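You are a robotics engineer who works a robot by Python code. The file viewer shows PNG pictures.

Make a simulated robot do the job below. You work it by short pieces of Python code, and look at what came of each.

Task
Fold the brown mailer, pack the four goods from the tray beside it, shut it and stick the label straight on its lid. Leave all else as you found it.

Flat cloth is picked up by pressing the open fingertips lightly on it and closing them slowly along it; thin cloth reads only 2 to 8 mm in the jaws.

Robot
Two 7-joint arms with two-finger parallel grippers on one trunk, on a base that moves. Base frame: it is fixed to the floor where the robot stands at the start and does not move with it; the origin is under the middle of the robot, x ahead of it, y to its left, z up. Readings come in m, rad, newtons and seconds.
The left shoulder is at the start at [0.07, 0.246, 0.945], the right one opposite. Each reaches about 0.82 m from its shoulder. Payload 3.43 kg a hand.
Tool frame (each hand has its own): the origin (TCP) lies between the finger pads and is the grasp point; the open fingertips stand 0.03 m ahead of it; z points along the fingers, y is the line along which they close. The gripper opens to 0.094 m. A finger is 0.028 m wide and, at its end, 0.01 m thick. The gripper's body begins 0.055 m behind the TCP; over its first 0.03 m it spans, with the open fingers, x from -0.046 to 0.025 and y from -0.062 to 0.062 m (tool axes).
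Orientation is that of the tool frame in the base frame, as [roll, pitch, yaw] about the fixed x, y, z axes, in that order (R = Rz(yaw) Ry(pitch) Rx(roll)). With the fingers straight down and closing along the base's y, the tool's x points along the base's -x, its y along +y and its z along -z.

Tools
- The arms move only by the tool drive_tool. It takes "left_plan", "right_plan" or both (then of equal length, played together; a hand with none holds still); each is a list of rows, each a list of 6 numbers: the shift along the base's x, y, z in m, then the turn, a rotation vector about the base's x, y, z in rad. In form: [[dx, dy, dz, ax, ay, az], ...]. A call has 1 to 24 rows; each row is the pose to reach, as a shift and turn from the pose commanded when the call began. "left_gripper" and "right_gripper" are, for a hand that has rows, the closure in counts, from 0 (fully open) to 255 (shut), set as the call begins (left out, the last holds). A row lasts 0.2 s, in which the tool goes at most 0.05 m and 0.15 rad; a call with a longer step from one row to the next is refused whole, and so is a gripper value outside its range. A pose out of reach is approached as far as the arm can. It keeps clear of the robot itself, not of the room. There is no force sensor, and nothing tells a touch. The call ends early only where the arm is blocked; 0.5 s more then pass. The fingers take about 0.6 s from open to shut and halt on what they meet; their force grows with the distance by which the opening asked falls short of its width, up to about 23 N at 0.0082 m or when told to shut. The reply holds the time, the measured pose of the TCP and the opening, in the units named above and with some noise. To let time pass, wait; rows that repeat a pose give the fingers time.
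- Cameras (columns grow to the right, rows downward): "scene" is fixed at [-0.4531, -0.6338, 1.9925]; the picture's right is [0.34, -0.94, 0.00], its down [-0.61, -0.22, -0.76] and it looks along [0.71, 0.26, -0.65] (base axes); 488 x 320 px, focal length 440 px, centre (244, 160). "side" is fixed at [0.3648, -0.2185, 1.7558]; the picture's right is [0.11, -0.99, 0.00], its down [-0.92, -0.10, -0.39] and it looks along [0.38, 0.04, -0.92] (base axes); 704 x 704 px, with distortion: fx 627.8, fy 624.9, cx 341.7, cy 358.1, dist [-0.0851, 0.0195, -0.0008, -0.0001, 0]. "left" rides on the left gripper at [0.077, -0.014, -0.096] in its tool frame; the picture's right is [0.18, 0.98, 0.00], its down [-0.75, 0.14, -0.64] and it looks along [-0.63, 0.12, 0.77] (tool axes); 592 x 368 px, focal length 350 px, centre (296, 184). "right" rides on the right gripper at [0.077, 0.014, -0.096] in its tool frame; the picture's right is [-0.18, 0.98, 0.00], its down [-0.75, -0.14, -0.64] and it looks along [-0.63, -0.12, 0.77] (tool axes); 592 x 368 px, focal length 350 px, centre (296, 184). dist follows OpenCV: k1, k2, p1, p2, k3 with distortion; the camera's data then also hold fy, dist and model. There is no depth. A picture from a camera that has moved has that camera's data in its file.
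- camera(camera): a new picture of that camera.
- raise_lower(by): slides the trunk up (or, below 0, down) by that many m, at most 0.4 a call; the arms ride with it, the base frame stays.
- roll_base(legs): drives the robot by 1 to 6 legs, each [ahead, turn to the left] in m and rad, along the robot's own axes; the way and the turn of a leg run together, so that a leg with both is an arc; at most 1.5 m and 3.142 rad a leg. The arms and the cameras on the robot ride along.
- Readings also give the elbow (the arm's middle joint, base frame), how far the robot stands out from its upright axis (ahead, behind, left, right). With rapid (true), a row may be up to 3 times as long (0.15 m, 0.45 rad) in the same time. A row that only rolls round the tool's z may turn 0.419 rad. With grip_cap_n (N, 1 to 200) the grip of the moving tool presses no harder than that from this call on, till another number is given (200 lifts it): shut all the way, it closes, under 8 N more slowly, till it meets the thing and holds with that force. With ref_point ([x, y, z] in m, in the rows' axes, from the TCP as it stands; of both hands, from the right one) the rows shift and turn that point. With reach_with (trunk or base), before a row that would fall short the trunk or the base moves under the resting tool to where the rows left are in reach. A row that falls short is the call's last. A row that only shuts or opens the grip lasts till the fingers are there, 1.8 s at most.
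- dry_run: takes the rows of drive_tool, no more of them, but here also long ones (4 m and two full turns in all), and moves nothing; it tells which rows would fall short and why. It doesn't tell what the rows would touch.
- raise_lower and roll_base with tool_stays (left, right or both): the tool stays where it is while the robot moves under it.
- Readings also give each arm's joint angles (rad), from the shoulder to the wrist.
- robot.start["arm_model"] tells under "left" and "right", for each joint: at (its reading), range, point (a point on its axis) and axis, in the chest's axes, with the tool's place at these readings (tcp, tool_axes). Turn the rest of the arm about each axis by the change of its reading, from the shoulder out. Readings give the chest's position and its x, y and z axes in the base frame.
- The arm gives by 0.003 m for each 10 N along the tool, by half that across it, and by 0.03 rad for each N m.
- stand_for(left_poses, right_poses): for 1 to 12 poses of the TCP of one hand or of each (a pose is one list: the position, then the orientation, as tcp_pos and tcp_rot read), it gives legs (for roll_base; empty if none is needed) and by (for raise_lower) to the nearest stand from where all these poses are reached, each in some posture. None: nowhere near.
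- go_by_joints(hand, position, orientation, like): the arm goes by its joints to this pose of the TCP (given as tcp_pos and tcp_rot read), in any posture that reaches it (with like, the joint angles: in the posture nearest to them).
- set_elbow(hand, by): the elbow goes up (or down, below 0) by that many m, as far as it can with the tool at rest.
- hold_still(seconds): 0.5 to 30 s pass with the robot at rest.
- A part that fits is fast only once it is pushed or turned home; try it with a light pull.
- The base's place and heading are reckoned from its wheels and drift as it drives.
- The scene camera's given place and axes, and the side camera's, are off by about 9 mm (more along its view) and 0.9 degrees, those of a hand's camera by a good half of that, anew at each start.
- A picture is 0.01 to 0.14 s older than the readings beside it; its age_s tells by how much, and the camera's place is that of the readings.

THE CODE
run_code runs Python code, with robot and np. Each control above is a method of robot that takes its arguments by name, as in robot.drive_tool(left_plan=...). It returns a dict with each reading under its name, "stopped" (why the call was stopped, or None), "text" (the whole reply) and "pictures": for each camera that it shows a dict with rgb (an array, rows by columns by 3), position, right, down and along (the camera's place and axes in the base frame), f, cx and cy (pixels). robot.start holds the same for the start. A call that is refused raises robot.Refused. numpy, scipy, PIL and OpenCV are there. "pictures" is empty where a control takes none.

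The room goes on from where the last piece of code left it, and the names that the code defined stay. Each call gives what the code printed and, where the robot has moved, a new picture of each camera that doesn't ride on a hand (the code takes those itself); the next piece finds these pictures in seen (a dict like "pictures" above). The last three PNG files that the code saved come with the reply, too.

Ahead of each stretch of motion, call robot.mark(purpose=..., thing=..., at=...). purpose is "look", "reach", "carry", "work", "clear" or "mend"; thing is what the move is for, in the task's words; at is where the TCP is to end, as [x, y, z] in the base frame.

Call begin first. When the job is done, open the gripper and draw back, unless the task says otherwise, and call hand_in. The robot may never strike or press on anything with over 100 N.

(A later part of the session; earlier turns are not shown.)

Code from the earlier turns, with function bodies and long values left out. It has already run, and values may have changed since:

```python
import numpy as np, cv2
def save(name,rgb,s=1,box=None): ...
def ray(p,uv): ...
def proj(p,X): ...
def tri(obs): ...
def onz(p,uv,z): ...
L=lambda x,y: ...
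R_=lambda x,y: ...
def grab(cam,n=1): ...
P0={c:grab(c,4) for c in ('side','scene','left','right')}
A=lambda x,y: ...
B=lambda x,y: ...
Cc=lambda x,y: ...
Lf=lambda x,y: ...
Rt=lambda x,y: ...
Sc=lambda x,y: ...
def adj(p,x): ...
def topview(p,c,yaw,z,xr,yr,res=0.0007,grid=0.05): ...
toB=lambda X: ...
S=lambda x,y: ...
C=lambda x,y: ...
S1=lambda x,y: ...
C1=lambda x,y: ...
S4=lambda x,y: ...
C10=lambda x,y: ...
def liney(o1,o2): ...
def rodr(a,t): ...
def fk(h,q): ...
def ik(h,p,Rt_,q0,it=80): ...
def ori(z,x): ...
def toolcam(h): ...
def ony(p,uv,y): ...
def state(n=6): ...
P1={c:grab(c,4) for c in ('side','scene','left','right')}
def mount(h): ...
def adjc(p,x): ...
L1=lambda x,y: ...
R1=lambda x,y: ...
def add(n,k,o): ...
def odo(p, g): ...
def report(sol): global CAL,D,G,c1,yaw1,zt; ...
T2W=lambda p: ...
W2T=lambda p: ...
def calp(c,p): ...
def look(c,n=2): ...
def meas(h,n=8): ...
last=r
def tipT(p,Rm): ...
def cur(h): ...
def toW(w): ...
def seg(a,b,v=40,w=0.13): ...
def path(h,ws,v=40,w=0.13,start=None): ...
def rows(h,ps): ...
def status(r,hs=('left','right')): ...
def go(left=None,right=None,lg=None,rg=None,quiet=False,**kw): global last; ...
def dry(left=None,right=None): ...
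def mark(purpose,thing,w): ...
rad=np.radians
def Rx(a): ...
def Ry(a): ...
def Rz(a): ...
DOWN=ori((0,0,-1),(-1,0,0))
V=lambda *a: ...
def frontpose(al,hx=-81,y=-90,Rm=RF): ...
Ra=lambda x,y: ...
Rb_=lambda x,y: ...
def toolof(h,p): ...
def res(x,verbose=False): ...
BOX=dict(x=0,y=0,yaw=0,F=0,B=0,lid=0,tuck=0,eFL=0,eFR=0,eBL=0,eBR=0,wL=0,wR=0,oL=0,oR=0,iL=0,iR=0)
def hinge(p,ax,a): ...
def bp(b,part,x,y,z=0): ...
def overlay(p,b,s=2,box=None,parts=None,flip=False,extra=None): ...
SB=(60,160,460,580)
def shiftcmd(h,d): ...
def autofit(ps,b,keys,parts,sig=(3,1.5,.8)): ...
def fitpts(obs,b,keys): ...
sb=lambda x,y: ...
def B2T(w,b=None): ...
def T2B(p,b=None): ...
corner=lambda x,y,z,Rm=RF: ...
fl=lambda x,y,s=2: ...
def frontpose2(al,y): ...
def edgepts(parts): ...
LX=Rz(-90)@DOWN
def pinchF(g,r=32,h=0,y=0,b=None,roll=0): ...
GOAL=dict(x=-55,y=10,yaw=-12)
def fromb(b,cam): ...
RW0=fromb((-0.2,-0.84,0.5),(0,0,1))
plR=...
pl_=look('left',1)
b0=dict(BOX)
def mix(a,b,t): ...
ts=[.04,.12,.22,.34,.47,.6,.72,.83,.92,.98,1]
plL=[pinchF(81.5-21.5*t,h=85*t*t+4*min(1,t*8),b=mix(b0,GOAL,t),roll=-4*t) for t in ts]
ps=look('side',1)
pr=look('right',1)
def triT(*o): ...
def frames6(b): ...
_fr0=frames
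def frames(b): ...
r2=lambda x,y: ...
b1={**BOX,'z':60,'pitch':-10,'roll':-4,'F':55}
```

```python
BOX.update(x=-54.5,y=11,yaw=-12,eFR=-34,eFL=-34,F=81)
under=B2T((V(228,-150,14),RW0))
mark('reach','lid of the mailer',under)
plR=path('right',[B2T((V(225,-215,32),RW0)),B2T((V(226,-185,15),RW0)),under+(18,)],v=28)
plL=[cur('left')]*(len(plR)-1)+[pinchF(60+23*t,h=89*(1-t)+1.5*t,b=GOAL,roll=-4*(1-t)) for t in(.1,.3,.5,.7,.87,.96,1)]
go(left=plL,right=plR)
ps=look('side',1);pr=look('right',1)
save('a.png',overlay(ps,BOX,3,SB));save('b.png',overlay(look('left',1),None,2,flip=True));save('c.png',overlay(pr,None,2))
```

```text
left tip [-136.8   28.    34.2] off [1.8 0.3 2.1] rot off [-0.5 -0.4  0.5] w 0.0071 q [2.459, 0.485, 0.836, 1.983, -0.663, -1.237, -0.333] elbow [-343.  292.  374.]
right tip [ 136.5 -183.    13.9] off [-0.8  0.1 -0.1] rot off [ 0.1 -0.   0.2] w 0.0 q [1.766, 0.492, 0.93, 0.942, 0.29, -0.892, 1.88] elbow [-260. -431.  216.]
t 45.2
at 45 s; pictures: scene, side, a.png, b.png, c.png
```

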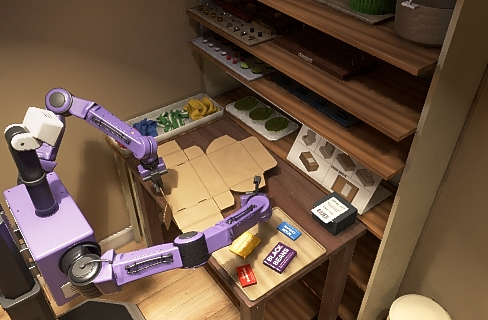

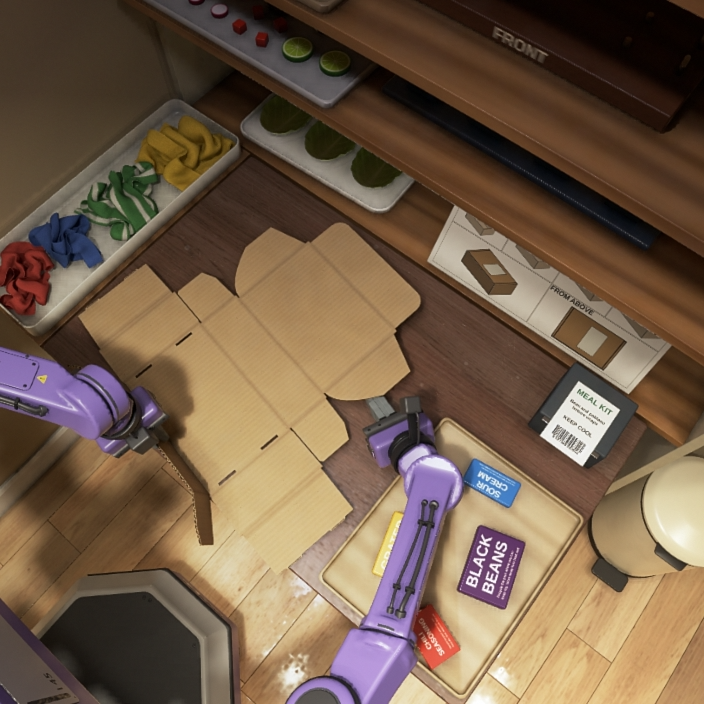

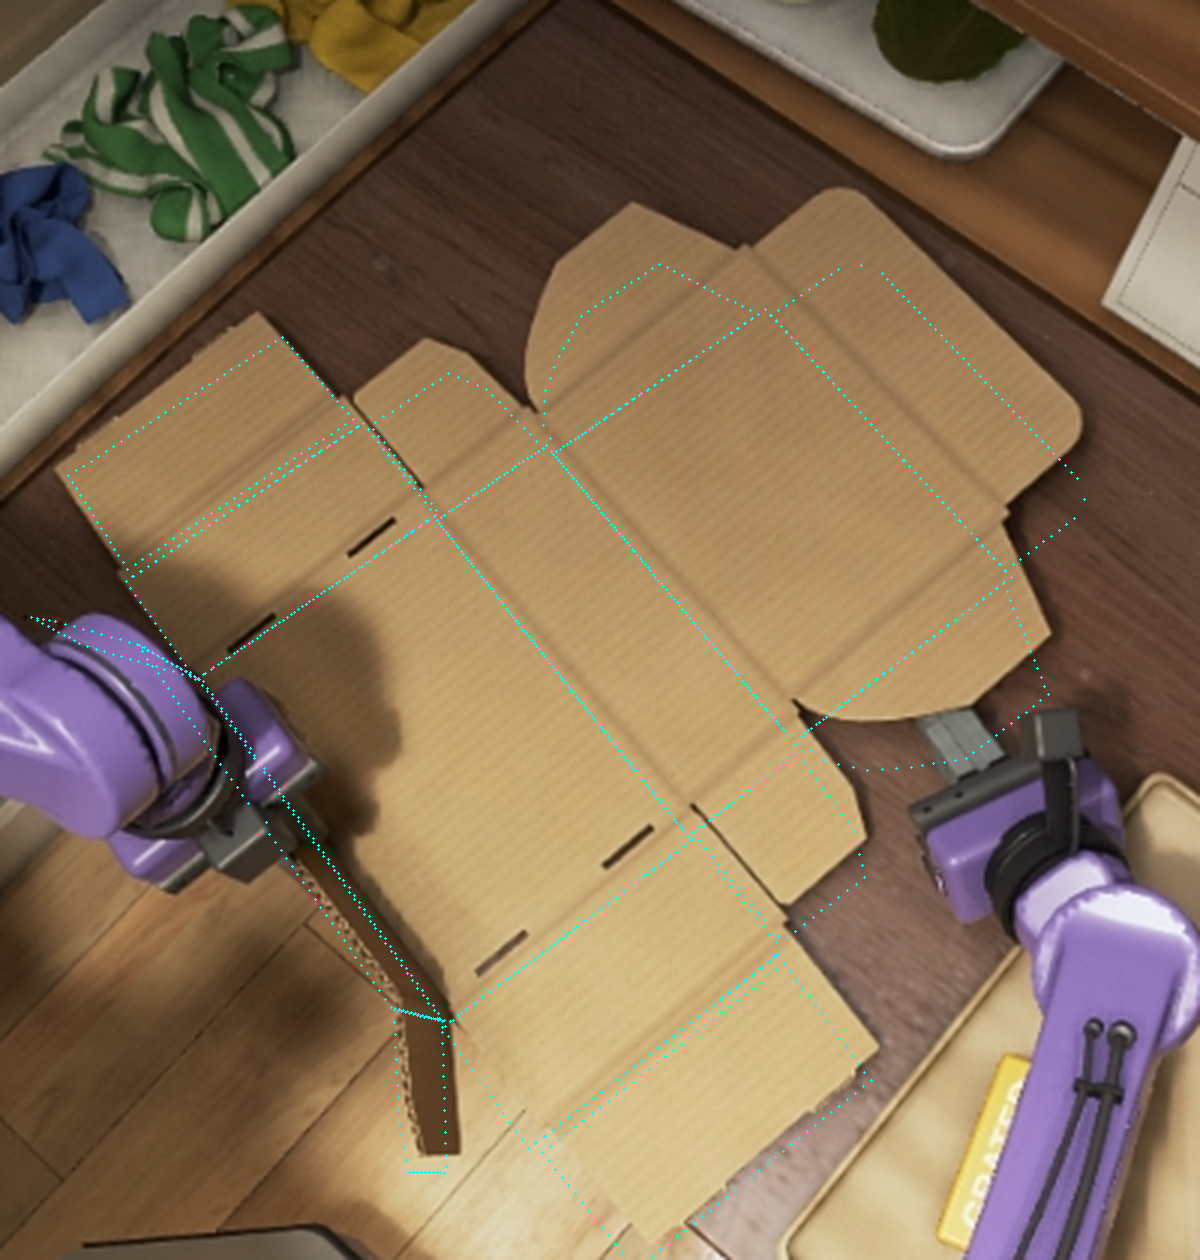

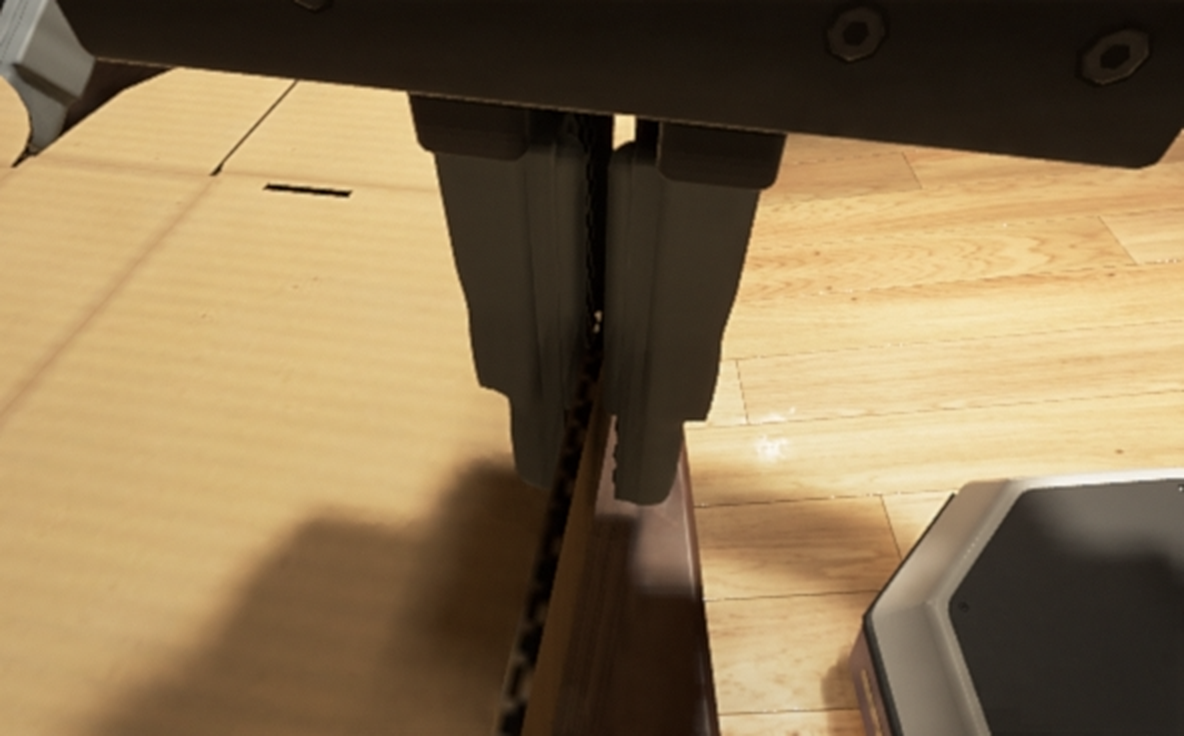

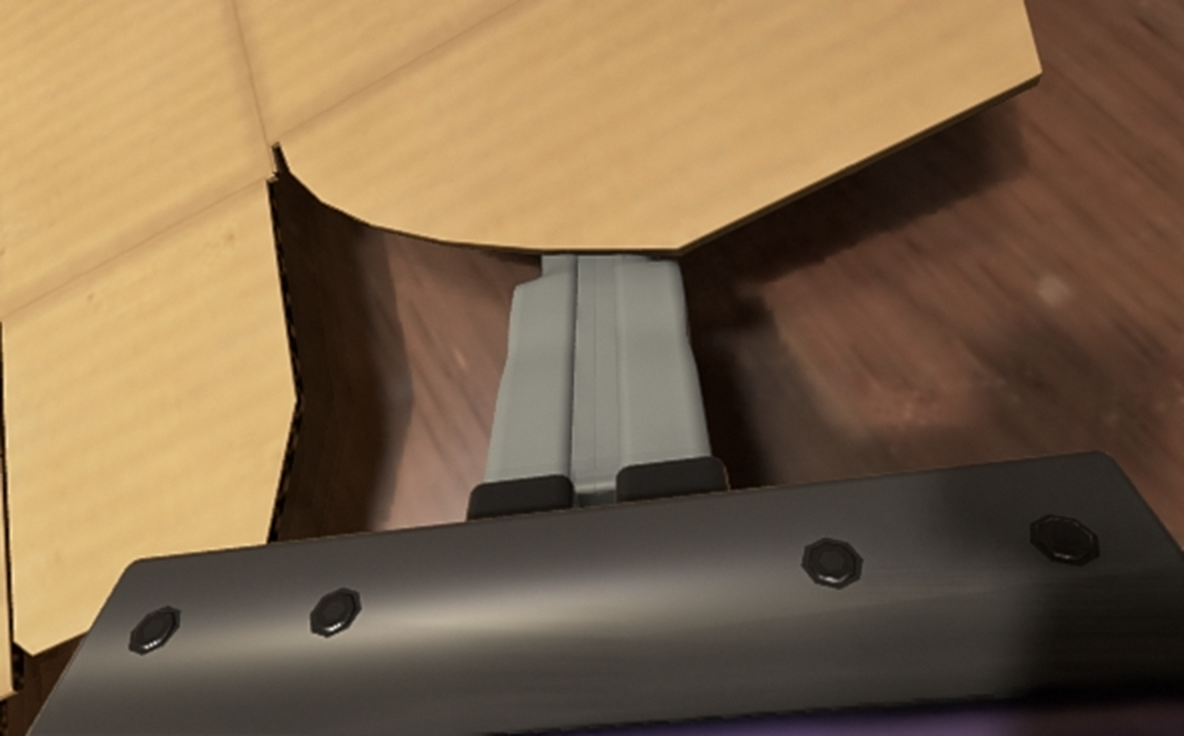

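```python
mark('reach','base of the mailer',B2T((V(2,-20,-7),LX)))
go(right=path('right',[B2T((V(230,-133,14),RW0))],v=9),quiet=True)
plL=path('left',[pinchF(83,r=60,b=GOAL),pinchF(85,r=96,b=GOAL),B2T((V(-25,-15,94),LX)),B2T((V(2,-20,70),LX)),B2T((V(2,-20,22),LX)),B2T((V(2,-20,0),LX,11)),B2T((V(2,-20,-7.5),LX))],v=35)
go(left=plL,lg=0)
ps=look('side',1);pr=look('right',1)
b1={**BOX,'B':15}
print(autofit([ps],b1,['x','y','yaw'],['oR','iR','sR','iL','oL','sL']))
save('a.png',overlay(ps,b1,3,SB));save('c.png',overlay(pr,b1,2))
```

```text
left tip [-58.   -8.8   0.8] off [-1.3  0.1  8.3] rot off [ 0.1  0.  -0.1] w 0.0937 q [2.175, 0.223, 0.857, 1.461, -0.469, -1.395, -0.511] elbow [-277.  218.  328.]
right tip [ 142.2 -166.1   13.4] off [-0.6  0.8 -0.6] rot off [ 0.1 -0.1  0.2] w 0.0 q [1.744, 0.433, 0.934, 0.883, 0.3, -0.892, 1.892] elbow [-252. -415.  212.]
t 48.9
{'x': -51.79, 'y': 25.25, 'yaw': -6.07}
at 49 s; pictures: scene, side, a.png, c.png
```

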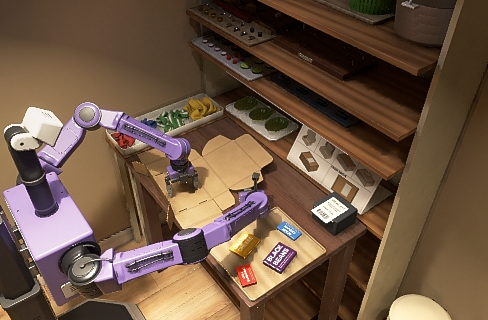

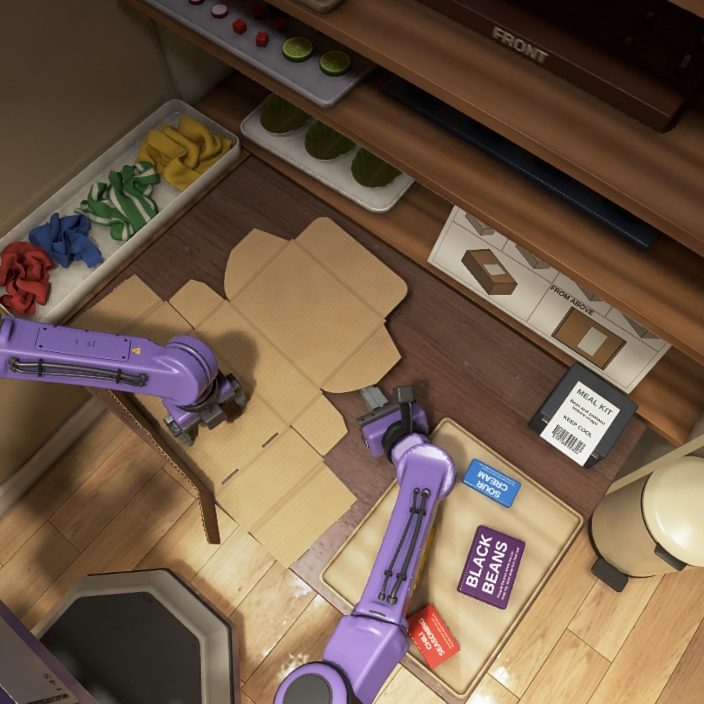

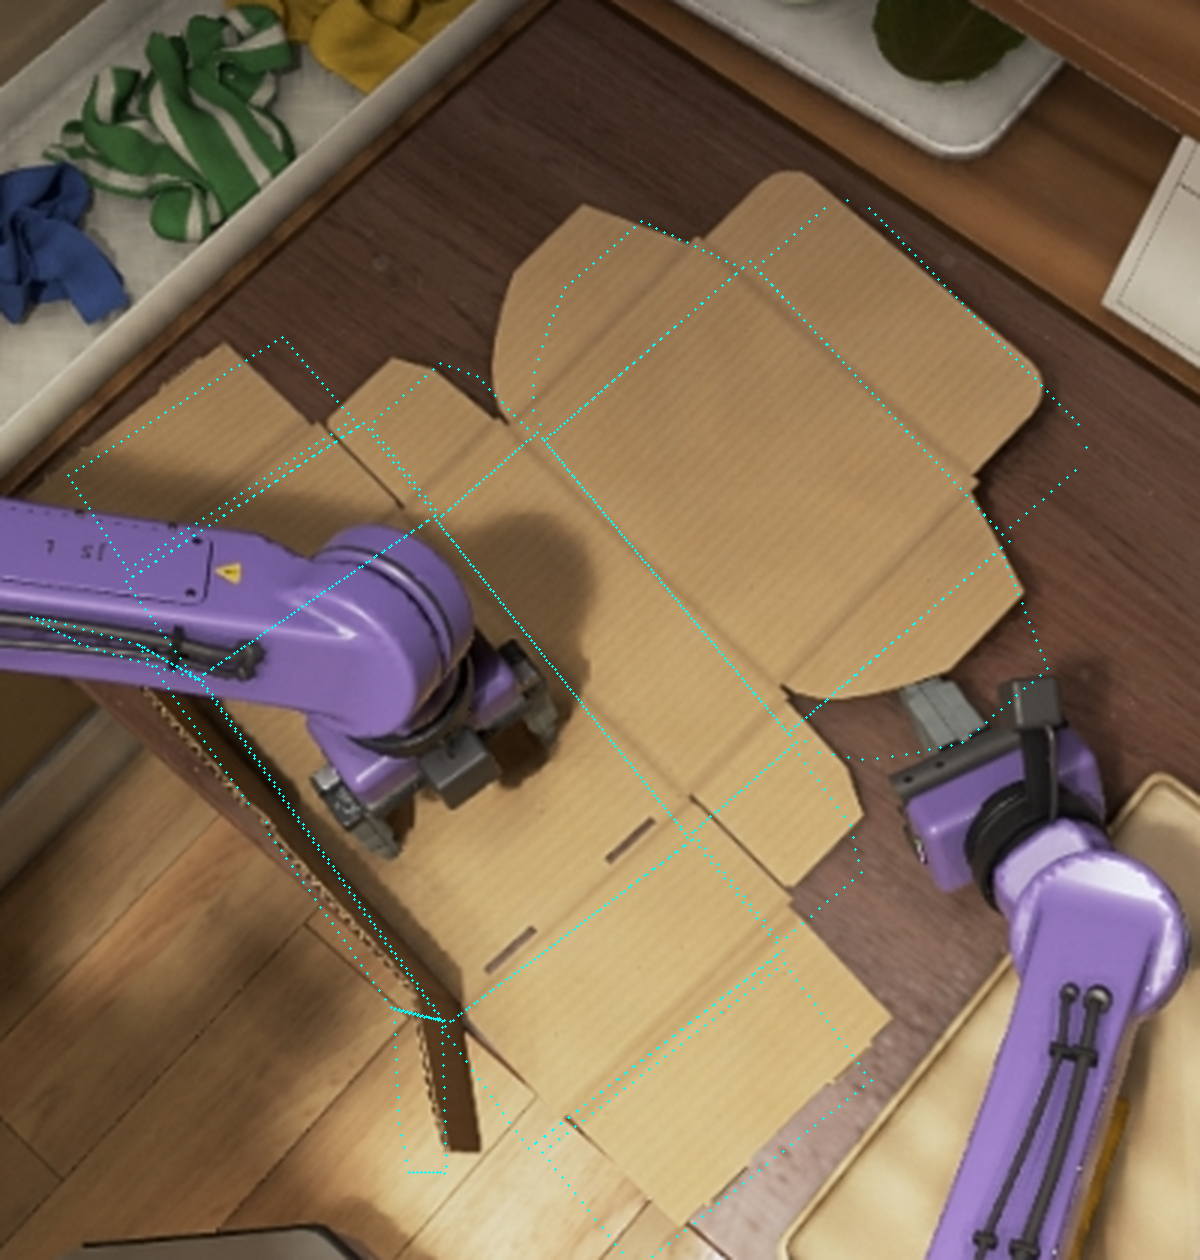

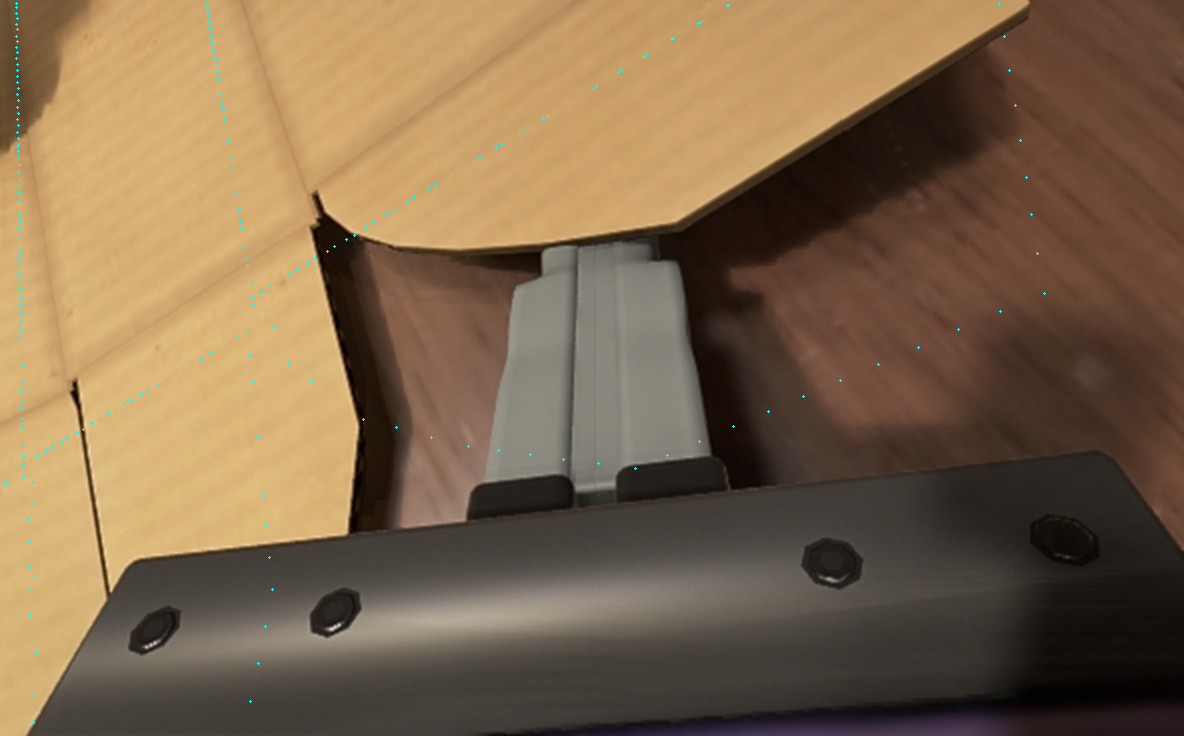

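```python
b1={**BOX,'x':-51.8,'y':25,'yaw':-6,'B':12,'wR':10}
b1.update(fitpts([(ps,sb(1024,593),'wR',(289,-183.5)),(pr,r2(1028,5),'wR',(289,-183.5)),(pr,r2(680,224),'wR',(228,-183.5)),(pr,r2(316,191),'lid',(161.5,-116)),(ps,sb(692,796),'base',(83,-124)),(pr,r2(73,379),'base',(83,-124)),(ps,sb(863,815),'eBR',(142,-200.5)),
 (ps,sb(584,204),'wL',(289,183)),(ps,sb(403,508),'base',(83,124)),(ps,sb(486,971),'base',(-60.3,-119.7)),(ps,sb(891,1018),'iR',(76,-287.5)),(ps,sb(685,1223),'iR',(-76,-287.5)),(ps,sb(224,343),'iL',(76,287.5)),(ps,sb(421,1018),'F',(-160,-122.5,-1.2)),(ps,sb(451,1149),'eFR',(-142,-200.3,-1.2)),(ps,sb(979,481),'lid',(319,-115.5))],b1,['x','y','yaw','B','lid','F','wR','eFR']));print(b1)
BOX.update(b1)
print('right tip in box',T2B(cur('right')[0]),'left',T2B(cur('left')[0]))
def lidpose(al,r,y,psi,off,el=30,cam=(0,0,1)):
    u=V(np.cos(rad(al)),0,np.sin(rad(al)));n=V(-np.sin(rad(al)),0,np.cos(rad(al)))
    b=V(np.sin(rad(psi))*np.cos(rad(el)),-np.cos(rad(psi))*np.cos(rad(el)),np.sin(rad(el)))
    return B2T((V(81,y,-1.2)+r*u-off*n,fromb(b,cam)))
st=[(15,148,-148,-18,19),(24,148,-142,-15,20),(34,148,-138,-10,20),(45,148,-136,-3,18),(56,147,-135,5,16),(67,146,-135,13,14),(77,145,-135,20,13),(86,145,-135,24,12)]
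plR=[lidpose(*s) for s in st]
print([T2B(w[0]).round(0) for w in plR]);dry(right=plR)
```

```text
res [ 0.6 -1.1 -0.2  0.8 -3.2  0.7  0.2 -1.1  0.5 -0.2  4.3  0.7  1.3 -0.8 -0.1  0.9  0.3  0.5  2.1  0.4  2.3 -1.3  0.9  0.8  0.7  1.7 -4.1 -5.7  0.7  2.9 -0.7
  0.2]
{'x': -51.68, 'y': 18.95, 'yaw': -5.6, 'F': 76.59, 'B': 10.48, 'lid': 1.07, 'tuck': 0, 'eFL': -34, 'eFR': -31.66, 'eBL': 0, 'eBR': 0, 'wL': 0, 'wR': 11.8, 'oL': 0, 'oR': 0, 'iL': 0, 'iR': 0}
right tip in box [ 211.7105 -165.9962   14.    ] left [ -2.2726 -28.2855  -7.5   ]
[array([ 229., -148.,   19.]), array([ 224., -142.,   41.]), array([ 215., -138.,   65.]), array([ 198., -136.,   91.]), array([ 176., -135.,  112.]), array([ 151., -135.,  128.]), array([ 126., -135.,  137.]), array([ 103., -135.,  143.])]
right hand would fall short: row 4, 5, 6, 7 (row 4: the arm is stretched; short by 0.005 m and 0.017 rad; another posture of the arm reaches the last pose; with reach_with the robot looks for a place from which the rows are in reach)
at 49 s; pictures: scene, side
```

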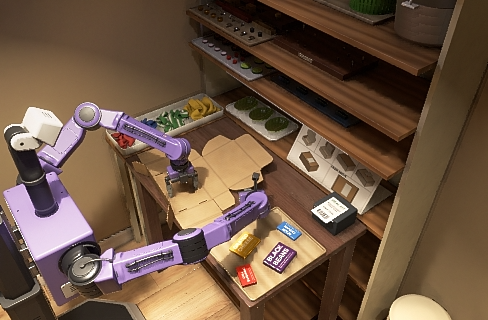

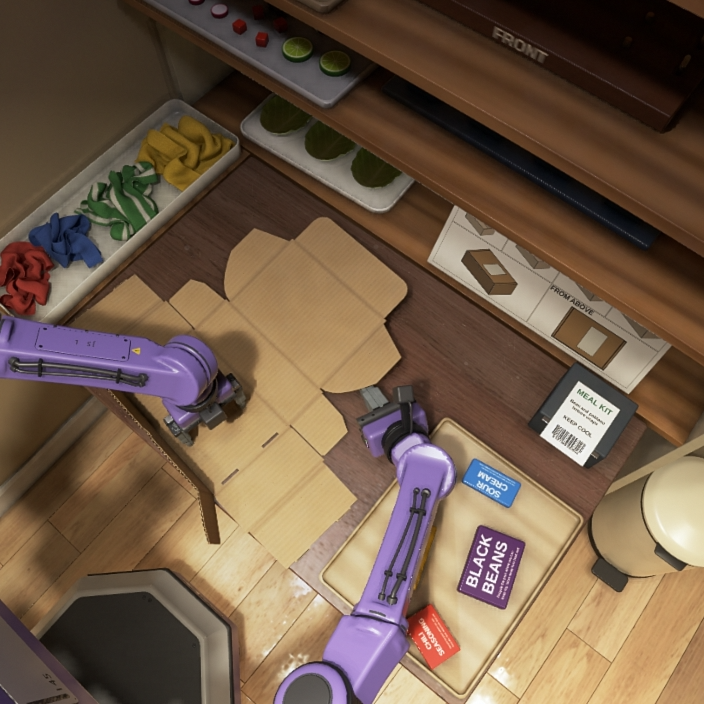

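```python
for uv in [(170,570),(232,618),(240,700)]:
    print('base corner',[W2T(onz(ps,uv,z)).round(0) for z in(0.2,0.3)])
q1=calp('right',P1['right']);q0=odo(adjc(P0['right'],CAL['right']),G)
print('board',triT((q1,(585/2.5,205/2.5)),(q0,(410/2,64/2))),triT((q1,(1150/2.5,108/2.5)),(q0,(808/2,228/2))))
print('legs',W2T(onz(q1,(488/2.5,24/2.5),0)),W2T(onz(q0,(918/2,117/2),0)))
print(W2T([*last['robot x, y, heading'][:2],0]))
```

```text
base corner [array([-338.,   19., -563.]), array([-326.,   -6., -463.])]
base corner [array([-322., -169., -563.]), array([-312., -182., -463.])]
base corner [array([-441., -301., -563.]), array([-423., -305., -463.])]
board (array([  79.8, -456.8, -758.3]), np.float64(0.1)) (array([  94.6,  221.1, -793.7]), np.float64(1.2))
legs [-135.1407 -500.3792 -763.0507] [-137.8029  246.4233 -763.0507]
[-596.3988  -71.5651 -763.0507]
at 49 s; pictures: none, as the robot has not moved
```

```python
mark('work','back wall of the mailer',plR[-1])
r=robot.roll_base(legs=[[0.09,0]],tool_stays='both');last=r
print(r['stopped'],r['robot x, y, heading']);status(r)
for h in('left','right'):
    p,Rm,_=meas(h,1);print(h,tipT(p,Rm)[0])
ps=look('side',1);pr=look('right',1);pl_=look('left',1)
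save('a.png',overlay(ps,BOX,3,SB));save('c.png',overlay(pr,BOX,2));save('b.png',overlay(pl_,BOX,2))
```

```text
None [0.2367, 0.2117, -0.594]
left tip [-60.8 -10.1   0.6] off [-4.1 -1.1  8.1] rot off [ 0.1  0.  -0.1] w 0.0939 q [2.346, 0.314, 0.848, 1.85, -0.538, -1.257, -0.358] elbow [-225.  247.  367.]
right tip [ 139.1 -166.2   13.6] off [-3.7  0.7 -0.4] rot off [ 0.2 -0.1  0.2] w 0.0 q [1.955, 0.712, 0.843, 1.487, 0.173, -0.567, 1.792] elbow [-211. -488.  251.]
left [-58.4596 -10.9544  -0.315 ]
right [ 140.6816 -165.4806   12.3752]
at 51 s; pictures: scene, side, a.png, c.png, b.png
```

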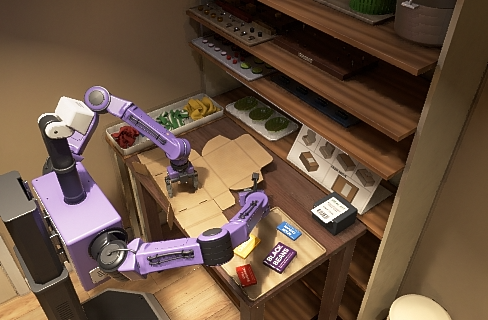

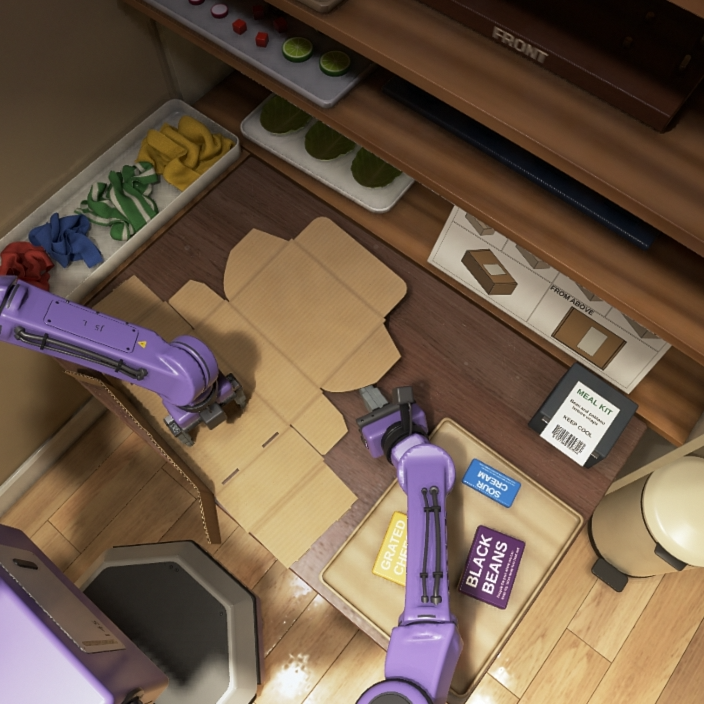

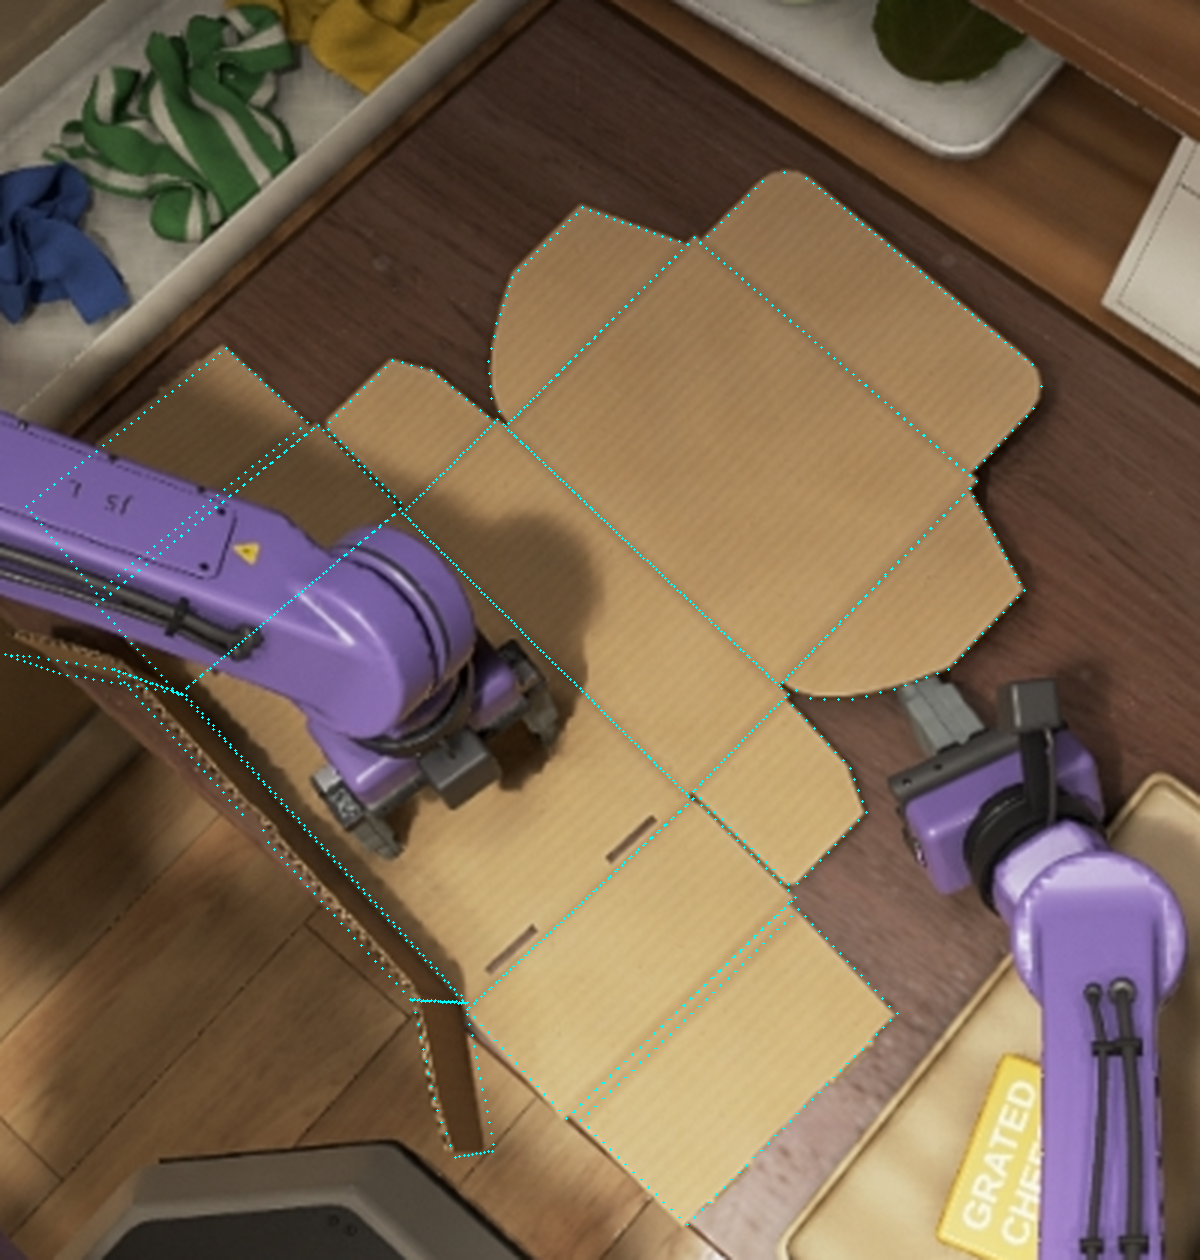

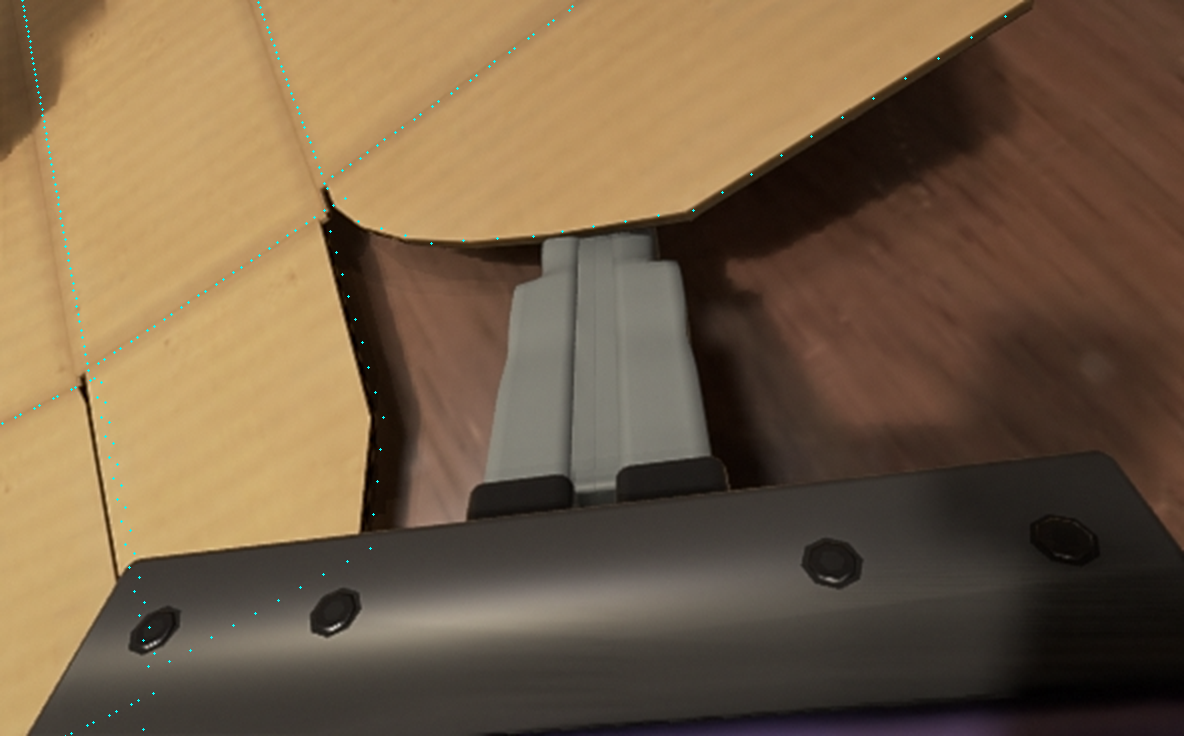

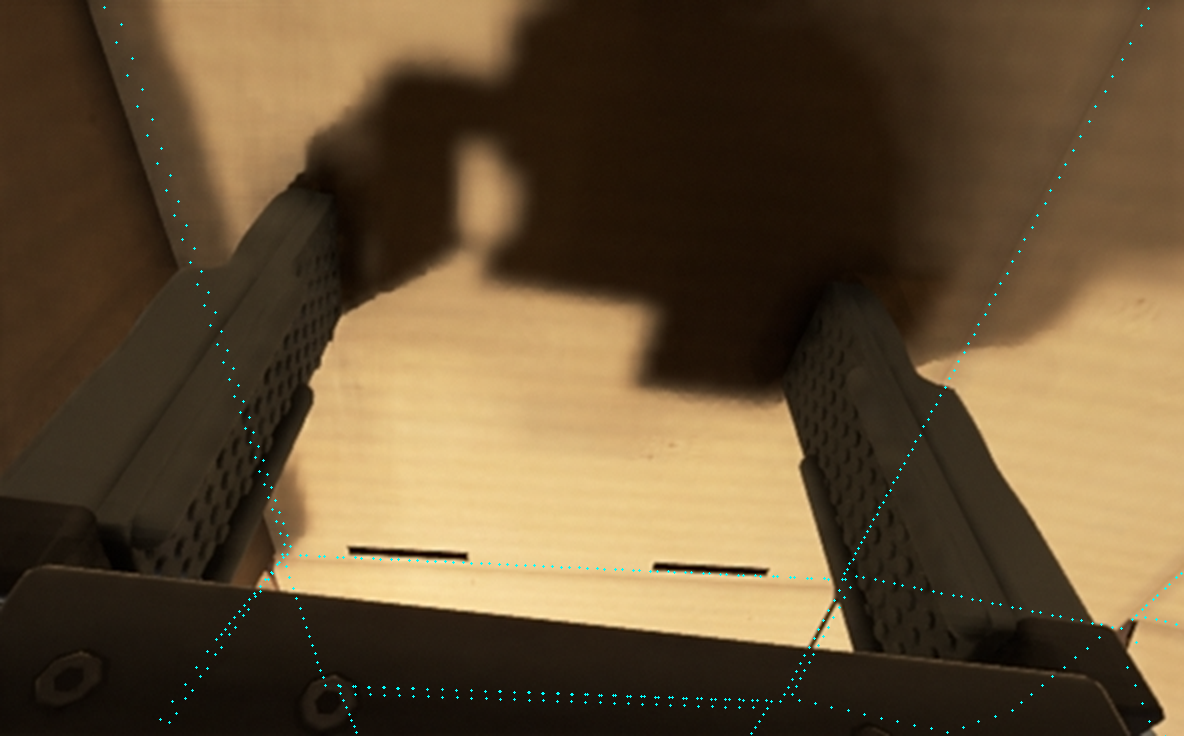

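```python
shiftcmd('left',(-2.5,-0.6,0));shiftcmd('right',(-2.3,0.5,-0.7))
st=[(13,138,-156,-19,16),(15,143,-146,-18,19),(24,146,-140,-15,20),(34,146,-137,-10,20),(45,146,-135,-4,18),(56,146,-135,3,16),(67,146,-135,10,14),(77,145,-135,17,13)]
plR=[lidpose(*s) for s in st];dry(right=plR)
go(right=plR)
ps=look('side',1);pr=look('right',1);pl_=look('left',1)
b1={**BOX,'B':72,'lid':8,'wR':15}
b1.update(autofit([ps,pr],b1,['B','lid','wR'],['B','lid','tuck','wL','wR','eBR','eBL']));print(b1)
save('a.png',overlay(ps,b1,3,SB));save('c.png',overlay(pr,b1,2,parts=['B','lid','wR','eBR','oR']));save('b.png',overlay(look('scene',1),b1,5,(100,80,300,260)))
```

```text
every row is in reach
left tip [-61.  -10.1   0.7] off [-1.8 -0.6  8.2] rot off [ 0.1  0.1 -0.2] w 0.0937 q [2.347, 0.312, 0.846, 1.85, -0.534, -1.257, -0.36] elbow [-224.  246.  364.]
right tip [  60.3 -126.   135.2] off [-0.5  1.7 -2. ] rot off [0.  0.1 0.1] w 0.0 q [2.033, 0.586, 1.002, 1.248, 0.374, -1.454, 2.023] elbow [-203. -454.  279.]
t 53.7
{'x': -51.68, 'y': 18.95, 'yaw': -5.6, 'F': 76.59, 'B': 64.56, 'lid': 9.13, 'tuck': 0, 'eFL': -34, 'eFR': -31.66, 'eBL': 0, 'eBR': 0, 'wL': 0, 'wR': 18.43, 'oL': 0, 'oR': 0, 'iL': 0, 'iR': 0}
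at 54 s; pictures: scene, side, a.png, c.png, b.png
```

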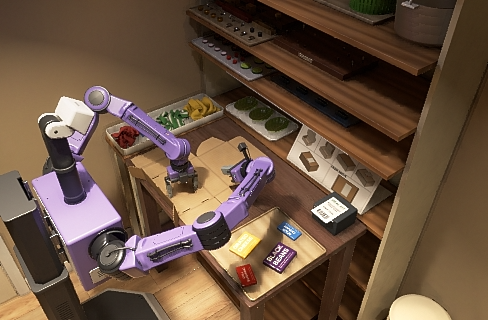

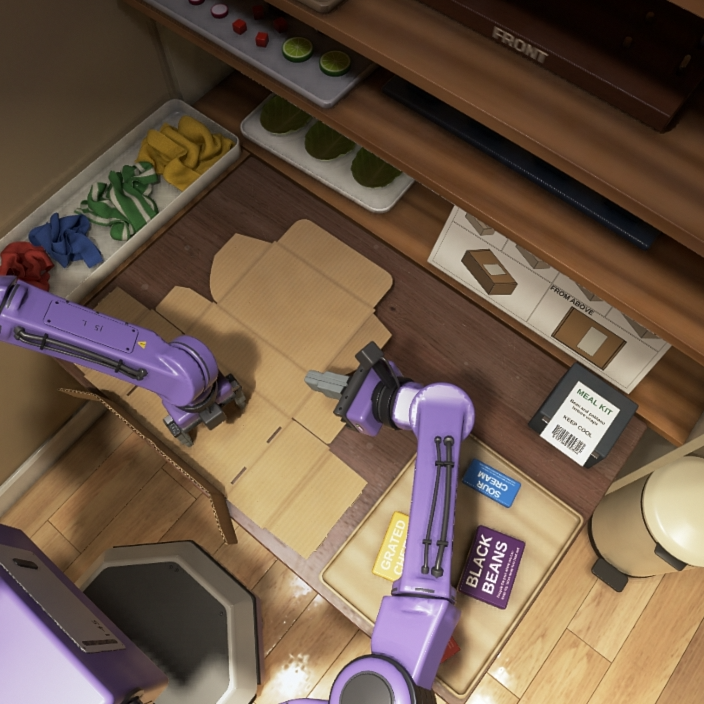

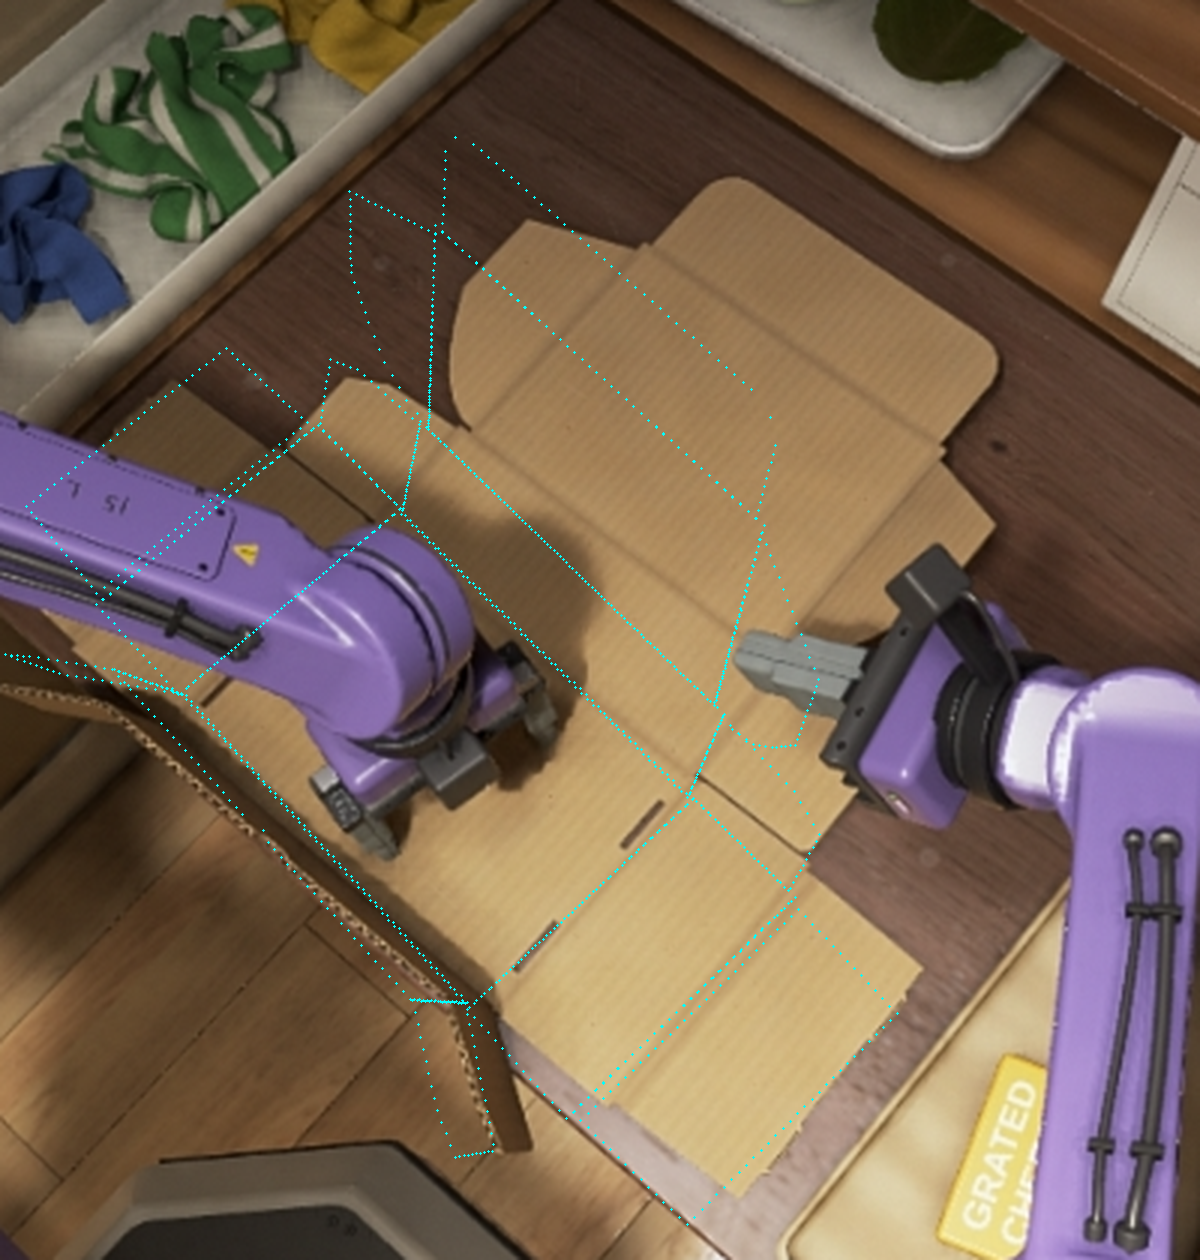

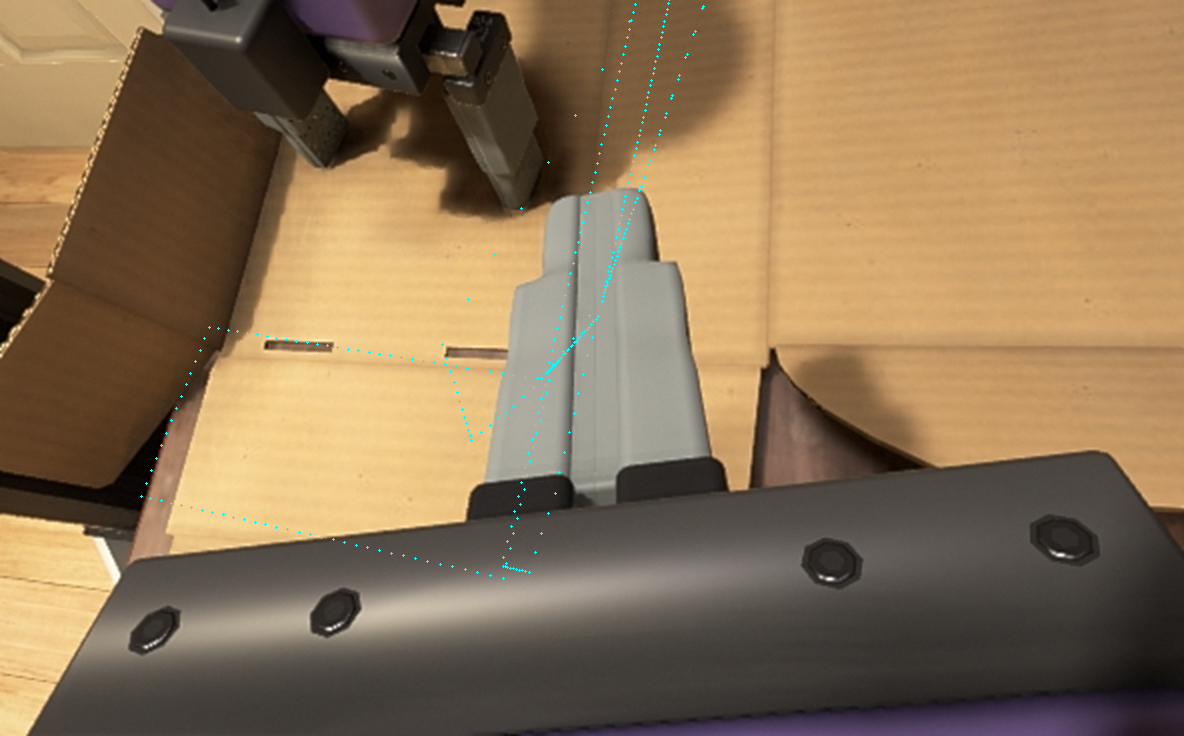

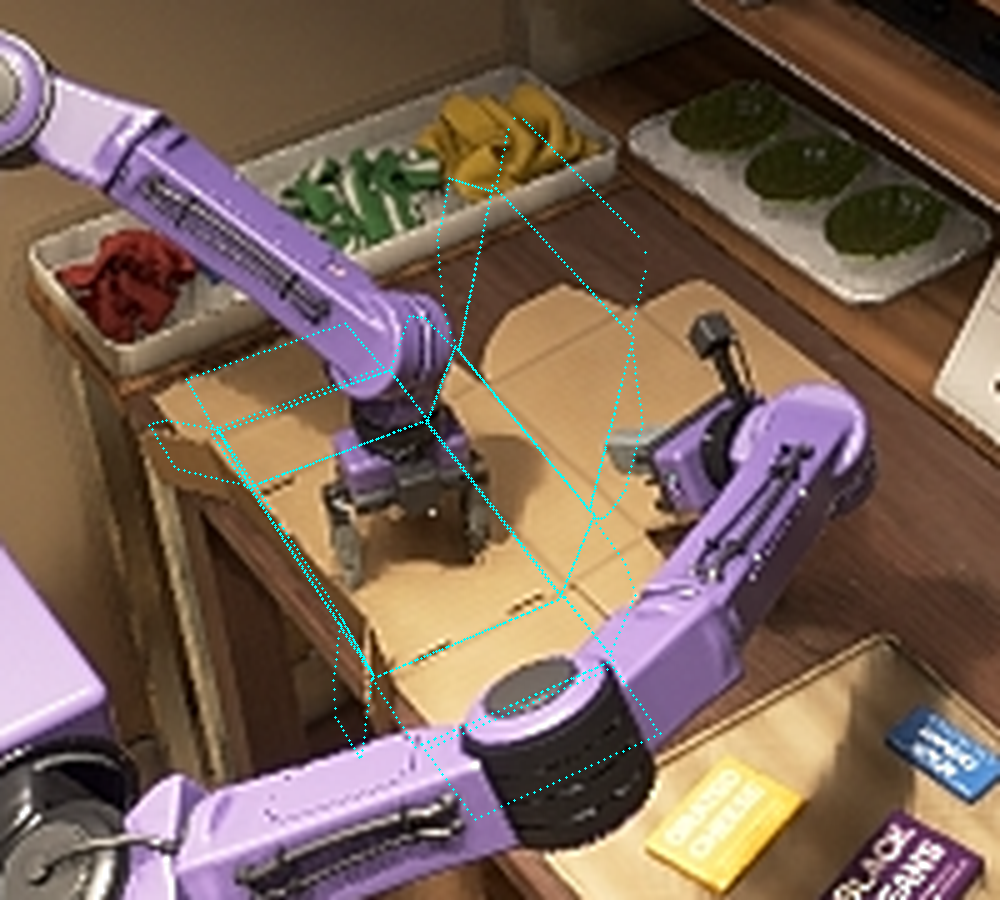

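```python
old=dict(BOX)
b1={**BOX,'x':-48,'y':25,'yaw':2,'B':5,'wR':5,'lid':0}
b1.update(fitpts([(ps,sb(996,524),'wR',(289,-183.5)),(pr,r2(774,349),'lid',(161.5,-116)),(ps,sb(699,776),'base',(83,-124)),(pr,r2(264,345),'base',(-60.3,-119.7)),(pr,r2(332,347),'base',(-26.8,-119.7)),(pr,r2(445,352),'base',(26.5,-119.7)),
 (ps,sb(527,219),'wL',(289,183)),(ps,sb(345,377),'eBL',(142,200.5)),(ps,sb(515,969),'base',(-60.3,-119.7)),(ps,sb(923,968),'iR',(76,-287.5)),(ps,sb(738,1196),'iR',(-76,-287.5)),(ps,sb(172,381),'iL',(76,287.5)),(pr,r2(52,278),'F',(-160,-122.5,-1.2)),(ps,sb(503,1150),'eFR',(-142,-200.3,-1.2)),(ps,sb(946,448),'lid',(319,-115.5)),(ps,sb(646,243),'lid',(319,115.5))],b1,['x','y','yaw','B','lid','F','wR','eFR']));print(b1)
BOX.update(b1)
Rm=Rz(BOX['yaw']-old['yaw'])[:2,:2];print('pivot',np.linalg.solve(np.eye(2)-Rm,np.array([BOX['x'],BOX['y']])-Rm@[old['x'],old['y']]))
print(bp(BOX,'wR',228,-183),bp(BOX,'wR',289,-183),bp(BOX,'tuck',350,-110))
save('a.png',overlay(ps,BOX,3,SB));save('c.png',overlay(pr,BOX,2));save('b.png',overlay(pl_,BOX,2))
```

```text
res [-0.6  0.4 -0.1 -1.  -0.6  0.5  0.7  0.2  0.7  0.5  1.2  0.1  0.4  0.3  1.   1.2  0.7  1.5  0.6  0.7  1.3  1.6  1.1  0.8  0.1 -2.4  0.3  0.8 -0.3  0.9 -1.3
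 -0.5]
{'x': -56.79, 'y': 15.44, 'yaw': 0.81, 'F': 81.57, 'B': 6.85, 'lid': -0.28, 'tuck': 0, 'eFL': -34, 'eFR': -33.35, 'eBL': 0, 'eBR': 0, 'wL': 0, 'wR': 30.97, 'oL': 0, 'oR': 0, 'iL': 0, 'iR': 0}
pivot [-22.8936 -28.4331]
[ 168.5278 -154.1512   51.5291] [ 229.1211 -153.2945   58.5086] [292.7816 -89.6287  31.1513]
at 54 s; pictures: a.png, c.png, b.png
```

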